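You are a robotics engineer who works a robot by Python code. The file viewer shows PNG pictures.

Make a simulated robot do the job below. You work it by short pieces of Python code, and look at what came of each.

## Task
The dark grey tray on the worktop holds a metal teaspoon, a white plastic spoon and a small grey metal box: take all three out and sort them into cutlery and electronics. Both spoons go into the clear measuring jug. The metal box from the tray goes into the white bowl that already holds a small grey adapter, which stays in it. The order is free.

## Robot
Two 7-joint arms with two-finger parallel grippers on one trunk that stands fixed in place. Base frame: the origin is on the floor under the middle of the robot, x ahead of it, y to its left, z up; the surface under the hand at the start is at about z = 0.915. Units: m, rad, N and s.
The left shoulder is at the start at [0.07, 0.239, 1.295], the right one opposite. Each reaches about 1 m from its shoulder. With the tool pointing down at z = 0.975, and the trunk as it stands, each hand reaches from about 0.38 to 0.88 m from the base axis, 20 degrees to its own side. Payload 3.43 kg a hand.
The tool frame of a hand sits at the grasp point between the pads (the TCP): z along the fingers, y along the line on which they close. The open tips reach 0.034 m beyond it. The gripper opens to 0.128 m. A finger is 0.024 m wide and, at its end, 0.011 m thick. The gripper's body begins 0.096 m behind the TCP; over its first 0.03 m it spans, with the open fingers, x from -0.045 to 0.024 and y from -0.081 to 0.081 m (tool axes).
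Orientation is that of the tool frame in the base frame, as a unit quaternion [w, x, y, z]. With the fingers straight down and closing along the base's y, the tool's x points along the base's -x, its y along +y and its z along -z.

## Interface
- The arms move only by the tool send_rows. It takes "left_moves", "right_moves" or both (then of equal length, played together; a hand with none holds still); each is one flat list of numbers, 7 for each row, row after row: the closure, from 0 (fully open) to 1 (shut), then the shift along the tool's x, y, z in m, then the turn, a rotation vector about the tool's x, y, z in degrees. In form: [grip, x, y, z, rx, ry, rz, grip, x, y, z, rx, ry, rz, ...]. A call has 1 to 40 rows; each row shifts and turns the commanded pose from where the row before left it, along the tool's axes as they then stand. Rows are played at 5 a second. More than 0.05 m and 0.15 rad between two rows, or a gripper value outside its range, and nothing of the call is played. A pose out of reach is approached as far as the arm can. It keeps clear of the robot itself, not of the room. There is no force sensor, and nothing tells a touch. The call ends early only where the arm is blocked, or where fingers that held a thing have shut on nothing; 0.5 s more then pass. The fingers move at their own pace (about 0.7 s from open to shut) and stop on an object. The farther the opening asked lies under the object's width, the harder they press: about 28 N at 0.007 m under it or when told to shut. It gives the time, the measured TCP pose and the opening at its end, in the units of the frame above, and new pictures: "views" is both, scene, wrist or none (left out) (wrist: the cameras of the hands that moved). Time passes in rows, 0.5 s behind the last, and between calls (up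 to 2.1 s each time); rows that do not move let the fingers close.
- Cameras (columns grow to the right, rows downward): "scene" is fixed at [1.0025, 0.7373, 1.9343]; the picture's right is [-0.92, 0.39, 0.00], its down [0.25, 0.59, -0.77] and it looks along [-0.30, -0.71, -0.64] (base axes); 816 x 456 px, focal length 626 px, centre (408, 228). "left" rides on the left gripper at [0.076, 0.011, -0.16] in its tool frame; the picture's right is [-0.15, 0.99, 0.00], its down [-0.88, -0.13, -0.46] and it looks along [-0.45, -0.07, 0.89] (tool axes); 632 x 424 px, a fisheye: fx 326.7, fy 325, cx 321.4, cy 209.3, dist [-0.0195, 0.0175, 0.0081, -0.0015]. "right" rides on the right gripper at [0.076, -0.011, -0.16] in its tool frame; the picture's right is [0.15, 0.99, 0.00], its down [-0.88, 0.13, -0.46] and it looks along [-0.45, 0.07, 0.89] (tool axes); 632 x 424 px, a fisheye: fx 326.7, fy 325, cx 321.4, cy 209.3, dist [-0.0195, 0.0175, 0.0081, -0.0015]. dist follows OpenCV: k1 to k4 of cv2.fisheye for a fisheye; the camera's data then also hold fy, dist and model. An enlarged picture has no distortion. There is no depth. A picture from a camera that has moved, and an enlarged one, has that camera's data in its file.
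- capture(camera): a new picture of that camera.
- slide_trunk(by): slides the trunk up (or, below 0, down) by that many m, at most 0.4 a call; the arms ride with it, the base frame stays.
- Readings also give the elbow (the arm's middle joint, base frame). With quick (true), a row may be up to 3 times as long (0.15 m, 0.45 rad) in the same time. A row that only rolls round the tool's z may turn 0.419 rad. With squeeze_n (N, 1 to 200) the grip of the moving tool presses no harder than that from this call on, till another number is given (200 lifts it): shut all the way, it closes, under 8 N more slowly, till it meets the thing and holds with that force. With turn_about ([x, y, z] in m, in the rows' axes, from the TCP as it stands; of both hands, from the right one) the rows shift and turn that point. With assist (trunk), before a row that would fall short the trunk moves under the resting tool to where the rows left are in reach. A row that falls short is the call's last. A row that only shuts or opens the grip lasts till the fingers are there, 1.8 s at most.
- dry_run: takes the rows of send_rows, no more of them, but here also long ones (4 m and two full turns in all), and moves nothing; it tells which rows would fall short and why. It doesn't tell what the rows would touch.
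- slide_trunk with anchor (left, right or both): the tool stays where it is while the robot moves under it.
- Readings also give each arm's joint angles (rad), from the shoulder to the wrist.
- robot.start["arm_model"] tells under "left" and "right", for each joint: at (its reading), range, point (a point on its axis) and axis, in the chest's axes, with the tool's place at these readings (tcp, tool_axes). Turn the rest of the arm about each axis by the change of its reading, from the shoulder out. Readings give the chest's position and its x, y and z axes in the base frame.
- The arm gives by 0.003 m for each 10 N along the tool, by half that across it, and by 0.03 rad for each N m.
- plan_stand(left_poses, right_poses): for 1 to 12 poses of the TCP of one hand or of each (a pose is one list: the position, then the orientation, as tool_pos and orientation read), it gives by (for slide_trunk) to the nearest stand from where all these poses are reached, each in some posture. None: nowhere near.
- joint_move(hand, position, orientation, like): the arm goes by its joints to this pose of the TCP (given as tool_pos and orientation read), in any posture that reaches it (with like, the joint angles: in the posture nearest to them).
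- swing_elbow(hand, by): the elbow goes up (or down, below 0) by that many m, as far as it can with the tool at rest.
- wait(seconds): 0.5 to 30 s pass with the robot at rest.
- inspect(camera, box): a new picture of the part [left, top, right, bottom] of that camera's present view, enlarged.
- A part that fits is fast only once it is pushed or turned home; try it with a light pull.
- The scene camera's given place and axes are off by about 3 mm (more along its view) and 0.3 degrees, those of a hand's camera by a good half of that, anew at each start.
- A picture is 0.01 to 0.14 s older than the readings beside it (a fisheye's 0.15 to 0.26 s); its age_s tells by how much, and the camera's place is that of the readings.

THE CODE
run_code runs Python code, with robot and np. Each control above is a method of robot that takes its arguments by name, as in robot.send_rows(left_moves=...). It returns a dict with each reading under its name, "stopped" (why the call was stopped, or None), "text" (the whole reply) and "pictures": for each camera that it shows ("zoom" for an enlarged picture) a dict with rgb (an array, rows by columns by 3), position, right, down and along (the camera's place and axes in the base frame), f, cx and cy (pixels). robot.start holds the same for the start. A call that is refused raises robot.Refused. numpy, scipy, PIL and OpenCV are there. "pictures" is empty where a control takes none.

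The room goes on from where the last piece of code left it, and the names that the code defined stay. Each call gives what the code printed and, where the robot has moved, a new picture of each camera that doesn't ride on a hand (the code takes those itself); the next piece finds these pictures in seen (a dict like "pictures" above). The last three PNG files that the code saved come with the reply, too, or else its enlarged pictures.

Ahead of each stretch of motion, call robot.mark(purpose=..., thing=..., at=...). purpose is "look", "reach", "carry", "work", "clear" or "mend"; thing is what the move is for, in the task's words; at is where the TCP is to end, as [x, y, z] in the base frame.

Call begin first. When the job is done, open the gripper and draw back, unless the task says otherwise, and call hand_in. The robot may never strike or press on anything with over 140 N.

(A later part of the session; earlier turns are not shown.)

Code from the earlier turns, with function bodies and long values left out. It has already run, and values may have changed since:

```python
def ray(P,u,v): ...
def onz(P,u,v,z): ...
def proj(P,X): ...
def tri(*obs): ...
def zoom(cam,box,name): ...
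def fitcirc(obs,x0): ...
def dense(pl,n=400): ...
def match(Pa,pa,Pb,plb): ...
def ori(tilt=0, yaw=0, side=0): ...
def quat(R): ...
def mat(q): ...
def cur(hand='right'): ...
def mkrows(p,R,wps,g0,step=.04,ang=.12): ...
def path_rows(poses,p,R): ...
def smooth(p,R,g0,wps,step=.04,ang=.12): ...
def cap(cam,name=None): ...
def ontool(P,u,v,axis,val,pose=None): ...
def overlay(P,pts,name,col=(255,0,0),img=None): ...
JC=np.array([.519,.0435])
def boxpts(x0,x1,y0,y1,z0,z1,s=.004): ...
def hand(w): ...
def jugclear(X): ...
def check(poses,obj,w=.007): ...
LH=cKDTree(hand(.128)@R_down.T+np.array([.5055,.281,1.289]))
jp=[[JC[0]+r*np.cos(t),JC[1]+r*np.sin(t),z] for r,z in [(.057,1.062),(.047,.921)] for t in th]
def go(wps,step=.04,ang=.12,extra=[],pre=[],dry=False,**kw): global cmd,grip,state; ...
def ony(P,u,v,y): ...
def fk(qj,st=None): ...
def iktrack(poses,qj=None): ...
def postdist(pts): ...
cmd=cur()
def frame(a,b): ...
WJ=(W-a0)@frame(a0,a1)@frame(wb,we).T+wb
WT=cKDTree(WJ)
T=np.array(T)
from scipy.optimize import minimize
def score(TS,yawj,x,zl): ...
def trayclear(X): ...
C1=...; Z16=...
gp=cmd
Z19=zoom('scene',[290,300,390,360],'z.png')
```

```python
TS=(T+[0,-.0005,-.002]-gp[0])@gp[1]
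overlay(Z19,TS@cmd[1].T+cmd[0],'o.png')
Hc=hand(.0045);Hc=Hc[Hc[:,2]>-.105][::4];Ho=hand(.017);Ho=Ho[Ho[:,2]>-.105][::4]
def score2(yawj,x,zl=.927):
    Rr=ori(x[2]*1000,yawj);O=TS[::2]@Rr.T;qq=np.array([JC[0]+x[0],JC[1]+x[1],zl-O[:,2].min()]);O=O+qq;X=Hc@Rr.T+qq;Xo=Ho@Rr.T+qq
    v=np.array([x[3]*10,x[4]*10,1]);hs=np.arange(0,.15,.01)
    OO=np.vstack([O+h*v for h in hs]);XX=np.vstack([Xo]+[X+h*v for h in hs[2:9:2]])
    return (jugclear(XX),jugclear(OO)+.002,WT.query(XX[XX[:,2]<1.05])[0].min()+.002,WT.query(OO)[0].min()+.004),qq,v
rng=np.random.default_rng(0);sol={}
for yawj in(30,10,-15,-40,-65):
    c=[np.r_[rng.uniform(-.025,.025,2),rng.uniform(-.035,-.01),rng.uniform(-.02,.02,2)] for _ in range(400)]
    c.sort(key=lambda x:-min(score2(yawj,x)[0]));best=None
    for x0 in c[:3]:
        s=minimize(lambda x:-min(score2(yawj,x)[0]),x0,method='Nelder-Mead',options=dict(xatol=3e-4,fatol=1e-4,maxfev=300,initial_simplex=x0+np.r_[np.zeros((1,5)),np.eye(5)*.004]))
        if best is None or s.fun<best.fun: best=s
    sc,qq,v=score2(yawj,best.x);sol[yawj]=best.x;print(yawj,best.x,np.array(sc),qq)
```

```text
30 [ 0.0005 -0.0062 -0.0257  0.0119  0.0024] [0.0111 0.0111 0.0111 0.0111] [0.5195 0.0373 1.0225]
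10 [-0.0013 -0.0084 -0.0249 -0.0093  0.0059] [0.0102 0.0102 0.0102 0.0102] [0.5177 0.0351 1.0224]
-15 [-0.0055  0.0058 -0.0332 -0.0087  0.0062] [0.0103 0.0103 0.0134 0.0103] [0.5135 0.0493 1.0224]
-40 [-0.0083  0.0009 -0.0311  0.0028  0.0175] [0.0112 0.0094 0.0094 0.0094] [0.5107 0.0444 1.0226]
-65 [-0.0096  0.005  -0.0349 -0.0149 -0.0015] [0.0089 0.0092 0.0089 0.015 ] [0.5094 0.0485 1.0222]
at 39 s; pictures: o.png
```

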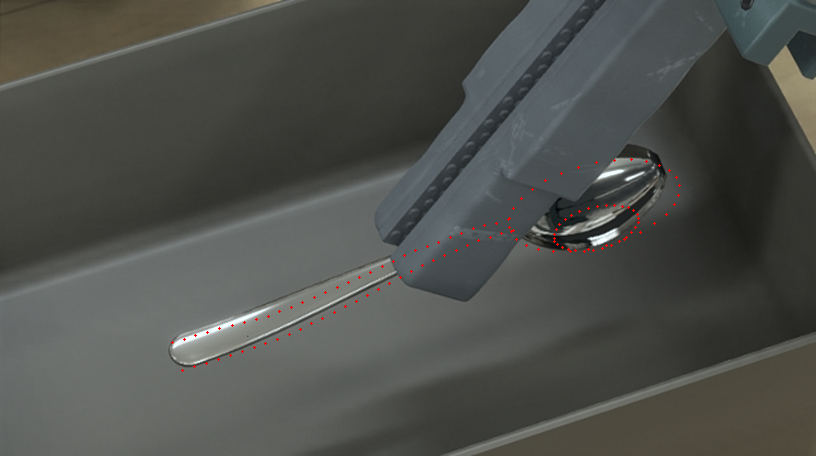

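```python
x=np.array([-.001,-.0084,-.025,0,0]);sc,qj,v=score2(10,x);print(sc,qj)
Rj=ori(-25,10)
wp=[([.765,-.078,1.07],ori(33,1),1),([.65,-.025,1.155],ori(5,5),1),(qj+[0,0,.155],Rj,1)]
go(wp+[(qj,Rj,1)],dry=True)
ps=go(wp,step=.03,ang=.1,dry=True);tr=iktrack(ps);ok=True
for (qq,pts),(p,R,g) in zip(tr,ps):
    X=np.vstack([hand(.005),TS])@R.T+p;v=(postdist(pts),trayclear(X),jugclear(X),LH.query(X)[0].min());print(p,qq,np.array(v));ok&=v[0]>.075 and v[1]>.015 and v[2]>.015 and v[3]>.04
if ok:
    robot.mark(purpose='carry',thing='metal teaspoon',at=[float(a) for a in qj])
    go(wp,step=.03,ang=.1)
    ZL5=zoom('left',[85,100,235,250],'l.png');Z20=zoom('scene',[420,220,600,380],'z.png');R13=cap('right','r.png')
```

```text
(np.float64(0.0098831333760906), np.float64(0.010486133086229338), np.float64(0.010007151582985195), np.float64(0.01033795647593759)) [0.518  0.0351 1.0224]
18 rows; every row is in reach
14 rows; every row is in reach
[ 0.7777 -0.0813  1.0144] [ 1.5805  0.3903 -1.8623  1.5986 -2.3094  1.1152 -1.656 ] [0.116  0.0294 0.0715 0.2825]
[ 0.7726 -0.08    1.0452] [ 1.6358  0.3935 -1.8372  1.597  -2.1718  1.1424 -1.7376] [0.1157 0.0451 0.0882 0.2666]
[ 0.7648 -0.0779  1.0705] [ 1.6797  0.3921 -1.8104  1.5838 -2.0378  1.1778 -1.8189] [0.117  0.0633 0.1076 0.2554]
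[ 0.7516 -0.0728  1.092 ] [ 1.7155  0.384  -1.7817  1.5679 -1.906   1.2285 -1.8916] [0.1199 0.0832 0.1301 0.2438]
[ 0.7308 -0.0633  1.1121] [ 1.7475  0.369  -1.7507  1.5575 -1.7768  1.2965 -1.9455] [0.1247 0.0876 0.1405 0.2254]
[ 0.7055 -0.0513  1.1298] [ 1.7734  0.3481 -1.7197  1.5472 -1.654   1.3714 -1.9815] [0.1311 0.0891 0.1244 0.2062]
[ 0.6786 -0.0384  1.1442] [ 1.7915  0.3232 -1.6913  1.534  -1.5406  1.4447 -2.0032] [0.1387 0.0906 0.1092 0.1881]
[ 0.6529 -0.0264  1.1541] [ 1.8001  0.297  -1.6676  1.5166 -1.44    1.5103 -2.0163] [0.1469 0.0898 0.0981 0.1717]
[ 0.6294 -0.0156  1.1607] [ 1.8015  0.2705 -1.6487  1.496  -1.3505  1.569  -2.0244] [0.1554 0.0942 0.0823 0.1569]
[ 0.6054 -0.0046  1.1666] [ 1.7997  0.2421 -1.6323  1.4757 -1.2648  1.6255 -2.0252] [0.1649 0.1085 0.0674 0.14  ]
[0.5809 0.0065 1.1715] [ 1.7942  0.2121 -1.6182  1.4569 -1.182   1.6783 -2.019 ] [0.1754 0.1299 0.0418 0.1224]
[0.5561 0.0178 1.1752] [ 1.7846  0.1811 -1.6066  1.4409 -1.1017  1.7256 -2.0062] [0.1866 0.1563 0.02   0.1049]
[0.5308 0.0293 1.1772] [ 1.7701  0.1493 -1.5975  1.4285 -1.0238  1.766  -1.9874] [0.1984 0.1859 0.0341 0.0883]
[0.518  0.0351 1.1774] [ 1.7609  0.1333 -1.594   1.4239 -0.9857  1.7832 -1.9762] [0.2044 0.2014 0.0476 0.0802]
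14 rows; every row is in reach
stopped None | cmd [0.518  0.0351 1.1774] meas [0.5144, 0.0371, 1.1764] angerr [ 0.4883 -0.0406  0.0062] w 0.0044 [1.772, 0.134, -1.597, 1.445, -0.979, 1.775, -1.958] [0.4892, -0.268, 1.3781] [0.0042, 0.0015, 1.2941]
at 42 s; pictures: scene, l.png, z.png, r.png
```

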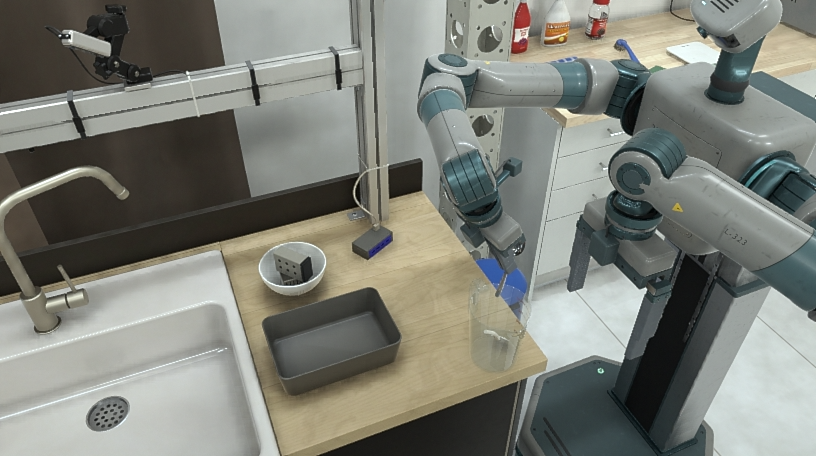

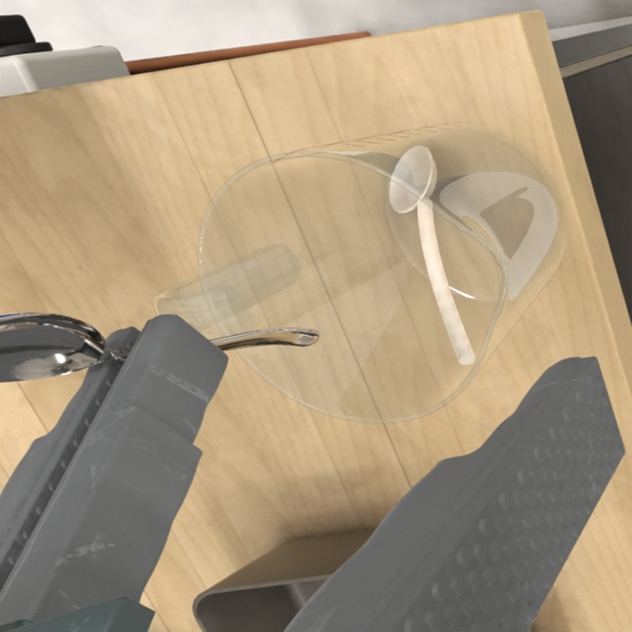

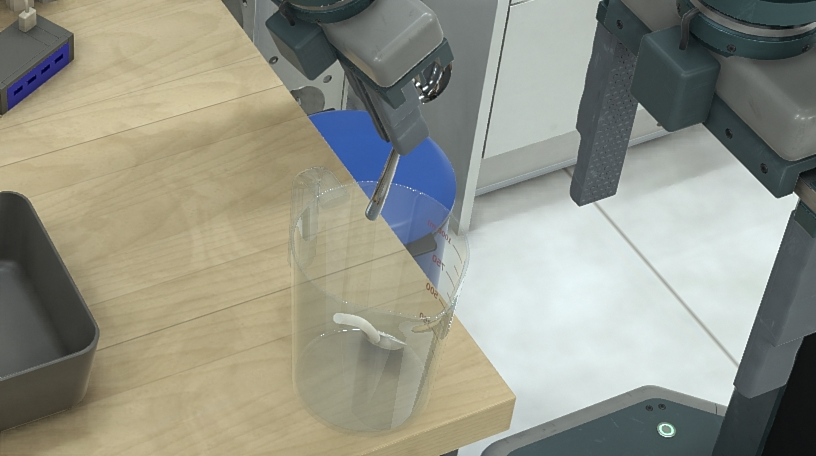

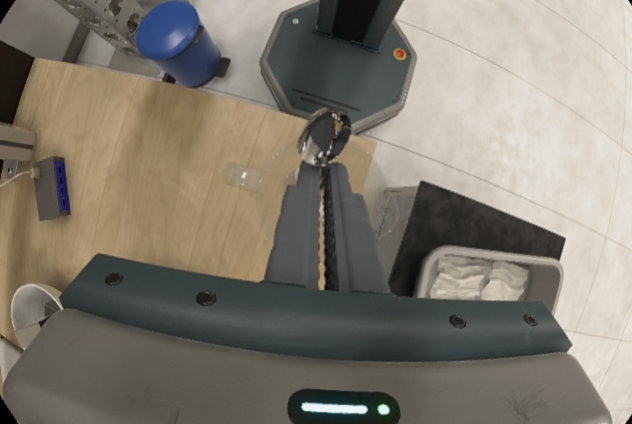

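```python
p,R=cmd;O=TS@R.T+p
print(tri((ZL5,319,337),(Z20,371,219)),O[58:60].mean(0))
print('white',tri((ZL5,466,360),(Z20,338,318)))
tips=[p+R@[a,b,.034] for a in(-.012,.012) for b in(-.0022,.0022,.013)]
for P,nm in((ZL5,'o1.png'),(Z20,'o2.png')):
    im=overlay(P,jp,None);im=overlay(P,tips,None,(0,0,255),im);overlay(P,O[::2],nm,(0,255,0),im)
```

```text
(array([0.5279, 0.0427, 1.0864]), [0.0023621536236905793, 0.0023621536236905906]) [0.5247 0.0363 1.082 ]
white (array([0.5629, 0.0709, 1.0345]), [0.0020908109975941377, 0.0020908109975940584])
at 42 s; pictures: o1.png, o2.png
```

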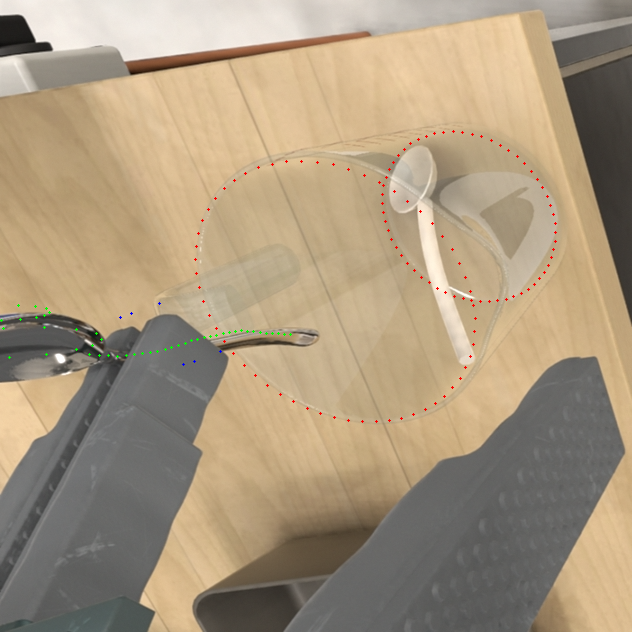

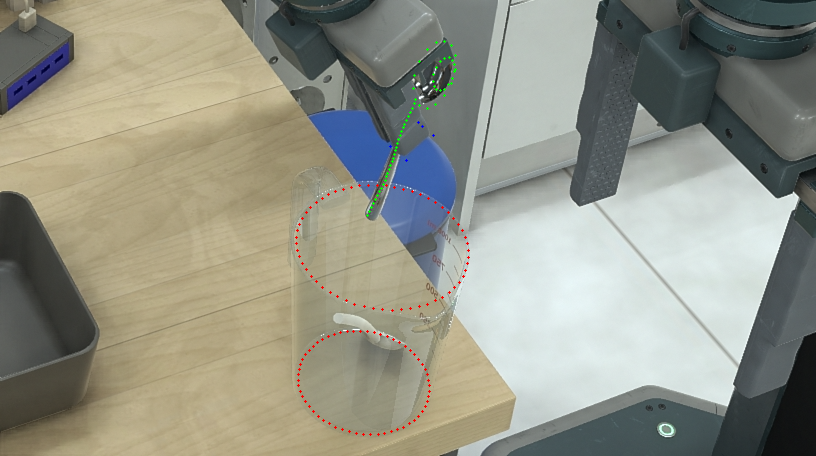

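```python
e=O[58:60].mean(0);n0=O[0:2].mean(0)
print(proj(Z20,e),proj(ZL5,e),proj(ZL5,n0),[proj(Z20,t).round() for t in tips],[proj(ZL5,t).round() for t in tips])
print(onz(Z20,371,219,1.082),onz(ZL5,319,337,1.082),'white',onz(Z20,338,318,1.034),onz(ZL5,466,360,1.034))
Z21=zoom('scene',[460,230,560,310],'z.png');C5=zoom('right',[215,80,435,300],'c.png')
overlay(C5,jp+list(WJ[::3]),'c.png')
```

```text
[371.6747 219.0658] [300.6074 330.6039] [ 94.1945 352.2024] [array([390., 146.]), array([395., 150.]), array([406., 160.]), array([418., 122.]), array([422., 126.]), array([433., 135.])] [array([183., 364.]), array([194., 361.]), array([220., 351.]), array([120., 317.]), array([131., 313.]), array([159., 303.])]
[0.525 0.036 1.082] [0.5284 0.0425 1.082 ] white [0.5626 0.068  1.034 ] [0.5623 0.0729 1.034 ]
at 42 s; pictures: z.png, c.png
```

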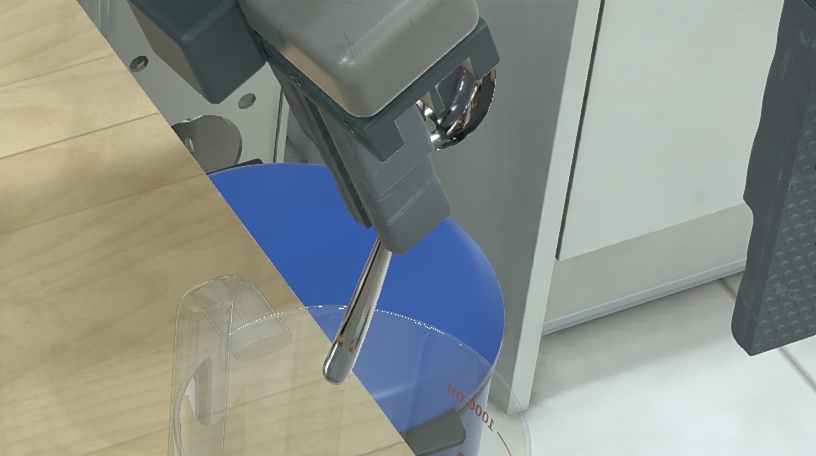

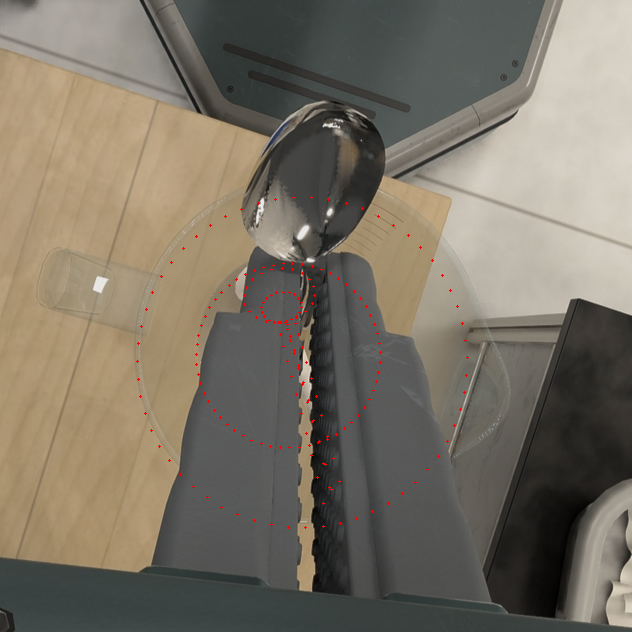

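```python
tgt=qj+[0,-.004,-.001]
print(score2(10,np.array([-.001,-.0124,-.025,0,0]),.926)[0])
go([(tgt+[0,0,.09],Rj,1),(tgt,Rj,1,1.2)],step=.028)
ZL6=zoom('left',[85,100,235,250],'l.png');Z22=zoom('scene',[430,255,570,385],'z.png');R14=cap('right','r.png')
```

```text
(np.float64(0.007251906504926594), np.float64(0.008612326449955597), np.float64(0.010543925604255208), np.float64(0.013337269441804129))
8 rows; every row is in reach
stopped None | cmd [0.518  0.0311 1.0214] meas [0.5167, 0.0328, 1.0202] angerr [ 0.0525 -0.1911 -0.0905] w 0.0044 [1.559, 0.143, -1.712, 1.475, -1.178, 1.606, -2.007] [0.4991, -0.2666, 1.2836] [0.0043, 0.0013, 1.2944]
at 44 s; pictures: scene, l.png, z.png, r.png
```

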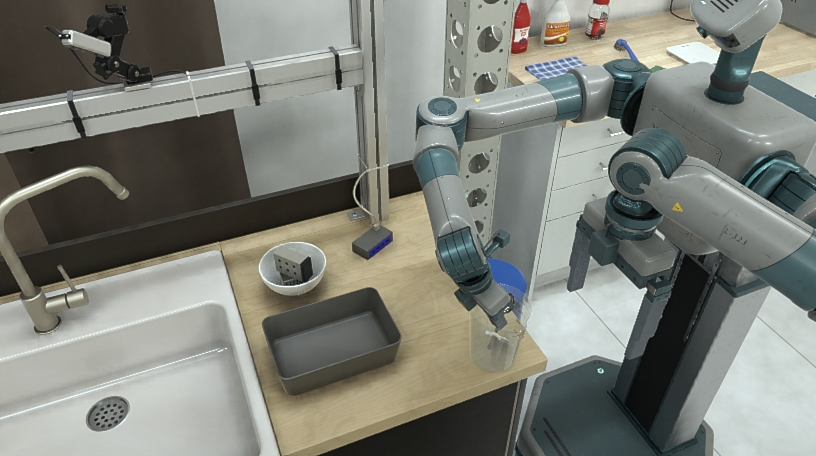

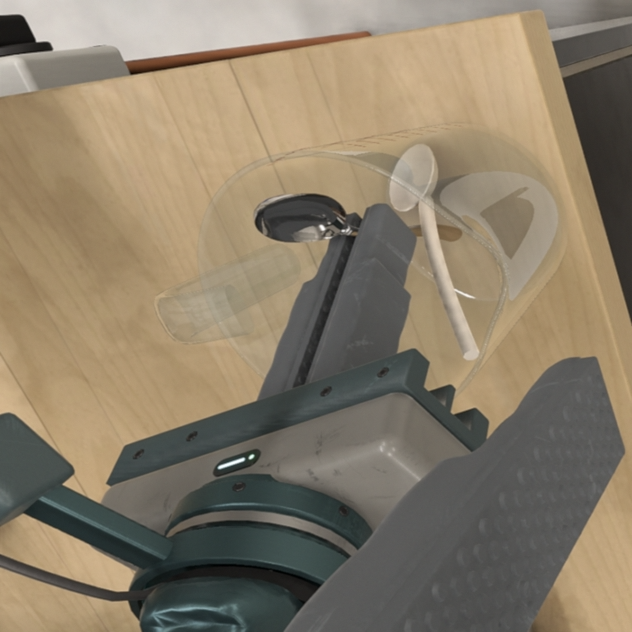

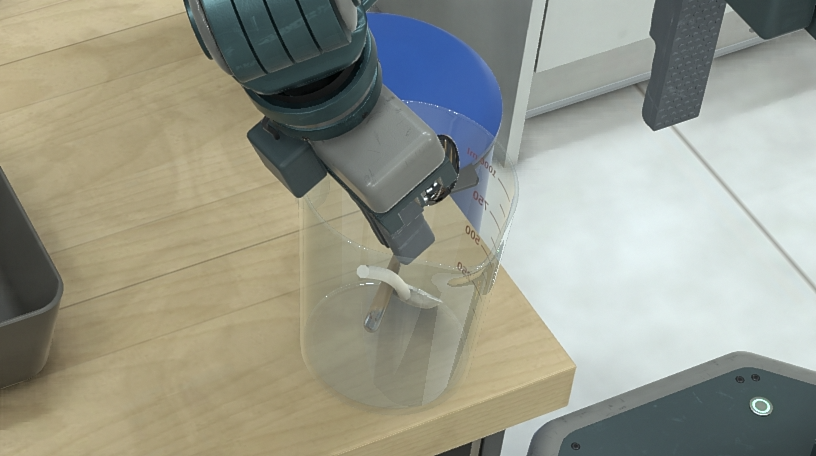

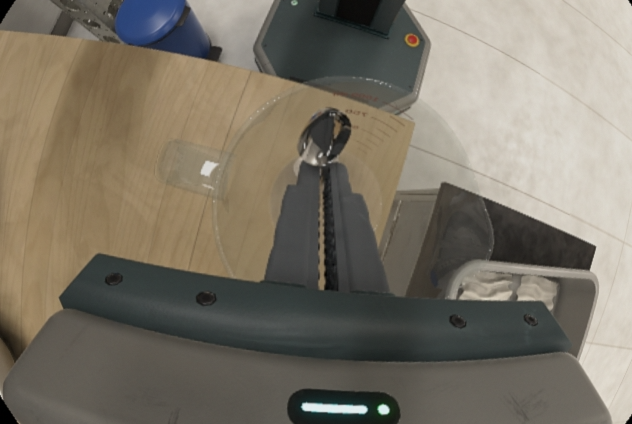

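```python
out=cmd[0]-cmd[1][:,2]*.06+[0,0,.01]
end=np.array([.565,-.03,1.19])
robot.mark(purpose='clear',thing='metal teaspoon',at=[float(a) for a in end])
go([],extra=[.855,0,0,0,0,0,0])
ZL7=zoom('left',[85,100,235,250],'l.png');Z23=zoom('scene',[430,255,570,385],'z.png');C6=zoom('right',[225,50,425,250],'c.png')
```

```text
1 rows; every row is in reach
stopped None | cmd [0.518  0.0311 1.0214] meas [0.5177, 0.0327, 1.0198] angerr [ 0.0278 -0.1889  0.0209] w 0.0187 [1.559, 0.141, -1.712, 1.47, -1.176, 1.607, -2.009] [0.4991, -0.2666, 1.2836] [0.0043, 0.0014, 1.2944]
at 44 s; pictures: scene, l.png, z.png, c.png
```

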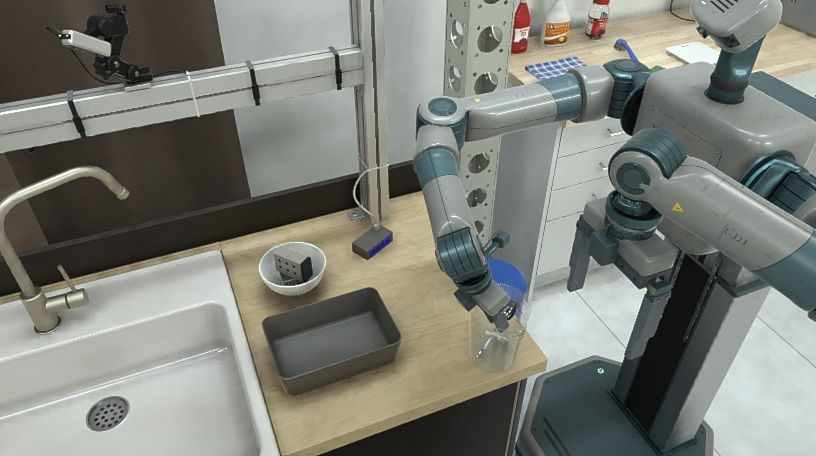

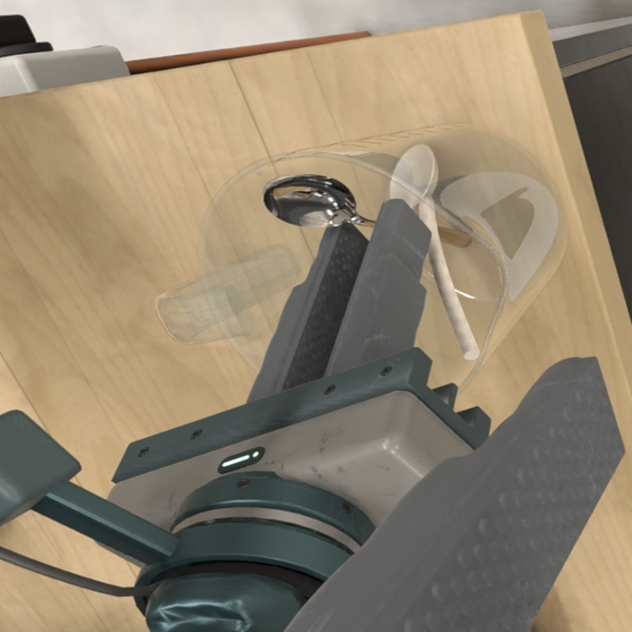

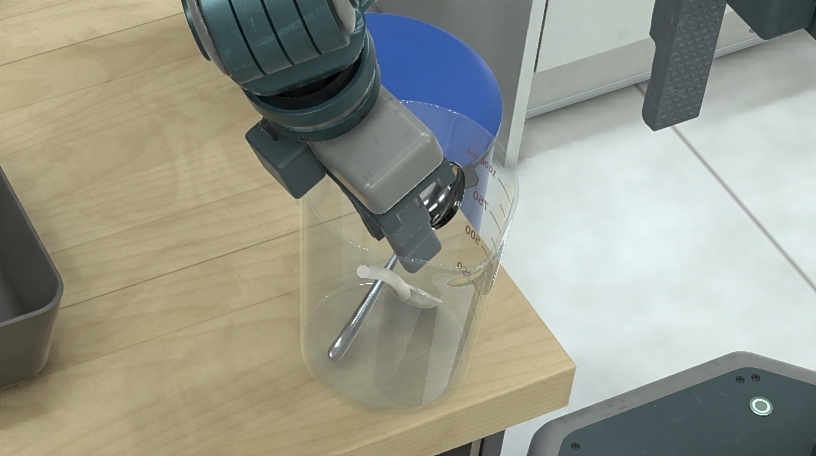

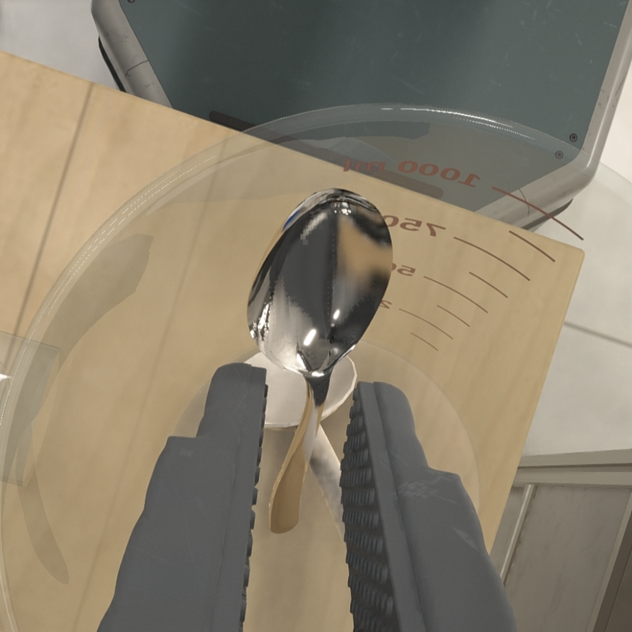

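```python
ax=-cmd[1][:,2]
end=np.array([.58,-.02,1.21])
wp=[(cmd[0]+ax*.05+[0,0,.005],Rj,.855,1.3),(cmd[0]+ax*.105+[0,0,.025],Rj,.855),(end,ori(-8,5),0)]
ps=go(wp,step=.03,dry=True);ok=True
for (qq,pts),(p,R,g) in zip(iktrack(ps),ps):
    X=hand(.128*(1-g))@R.T+p;v=(postdist(pts),jugclear(X),LH.query(X)[0].min());print(p,round(g,2),np.array(v));ok&=v[0]>.08 and v[1]>.006 and v[2]>.04
if ok:
    robot.mark(purpose='clear',thing='metal teaspoon',at=[float(a) for a in end])
    go(wp,step=.03)
    Z24=zoom('scene',[430,255,570,385],'z.png');Z25=zoom('scene',[230,215,430,400],'z2.png');ZL8=zoom('left',[85,100,235,250],'l.png')
```

```text
9 rows; every row is in reach
[0.5222 0.0318 1.0306] 0.86 [0.2018 0.0065 0.1164]
[0.5309 0.0334 1.0511] 0.86 [0.2053 0.0072 0.1075]
[0.5397 0.0349 1.0742] 0.86 [0.2097 0.0084 0.1022]
[0.5494 0.037  1.1021] 0.86 [0.2158 0.0168 0.1004]
[0.5587 0.0386 1.1314] 0.86 [0.2228 0.0349 0.0983]
[0.566  0.0358 1.1565] 0.81 [0.2234 0.0585 0.099 ]
[0.5724 0.02   1.1794] 0.58 [0.2029 0.0816 0.1099]
[ 0.5778 -0.0053  1.2004] 0.21 [0.172  0.1025 0.1287]
[ 0.58 -0.02  1.21] -0.0 [0.1571 0.1128 0.1416]
9 rows; every row is in reach
stopped None | cmd [ 0.58 -0.02  1.21] meas [0.5813, -0.0193, 1.2089] angerr [-0.0107  0.0323  0.0601] w 0.1281 [1.866, 0.281, -1.602, 1.529, -1.166, 1.686, -1.967] [0.4727, -0.3258, 1.4162] [0.006, 0.0017, 1.2937]
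at 47 s; pictures: scene, z.png, z2.png, l.png
```

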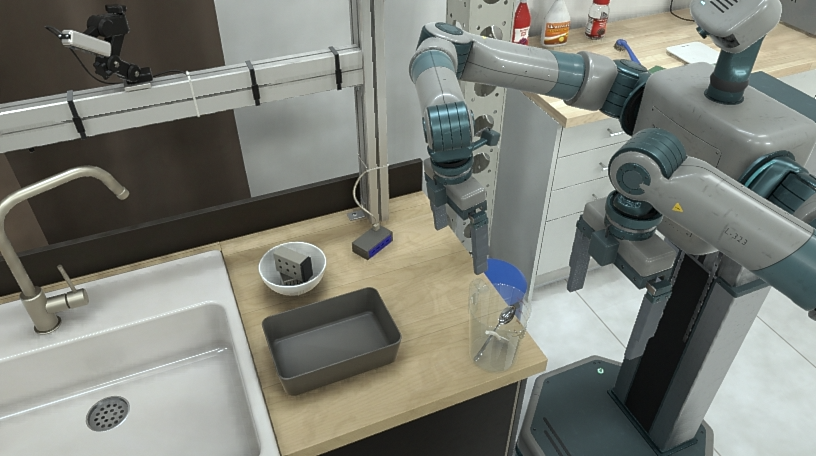

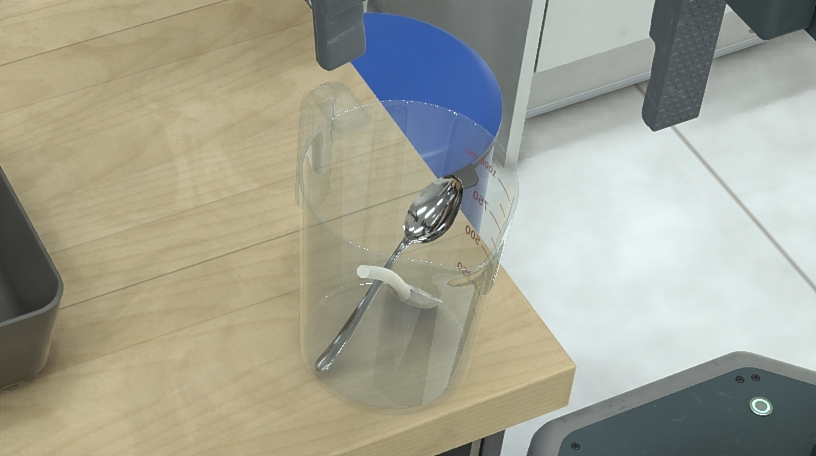

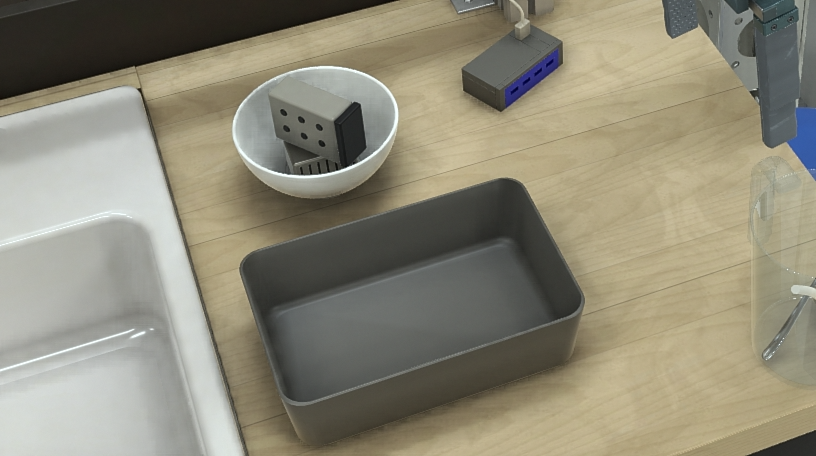

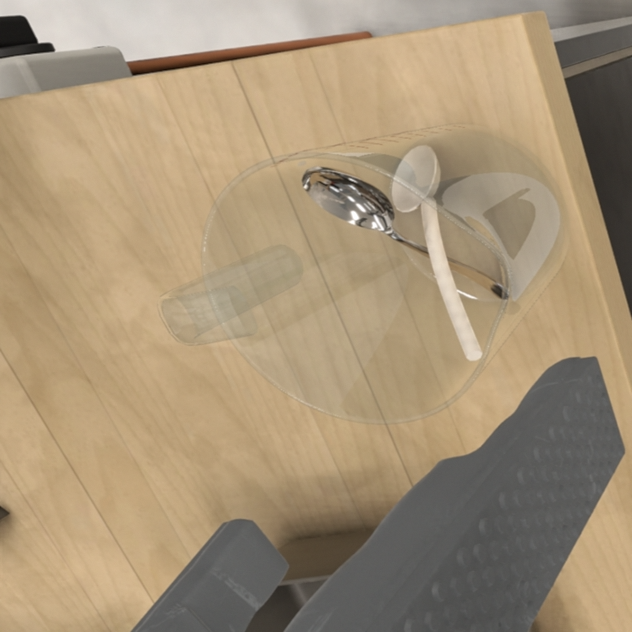

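Request:
hand_in()

```text
Handed in.
```

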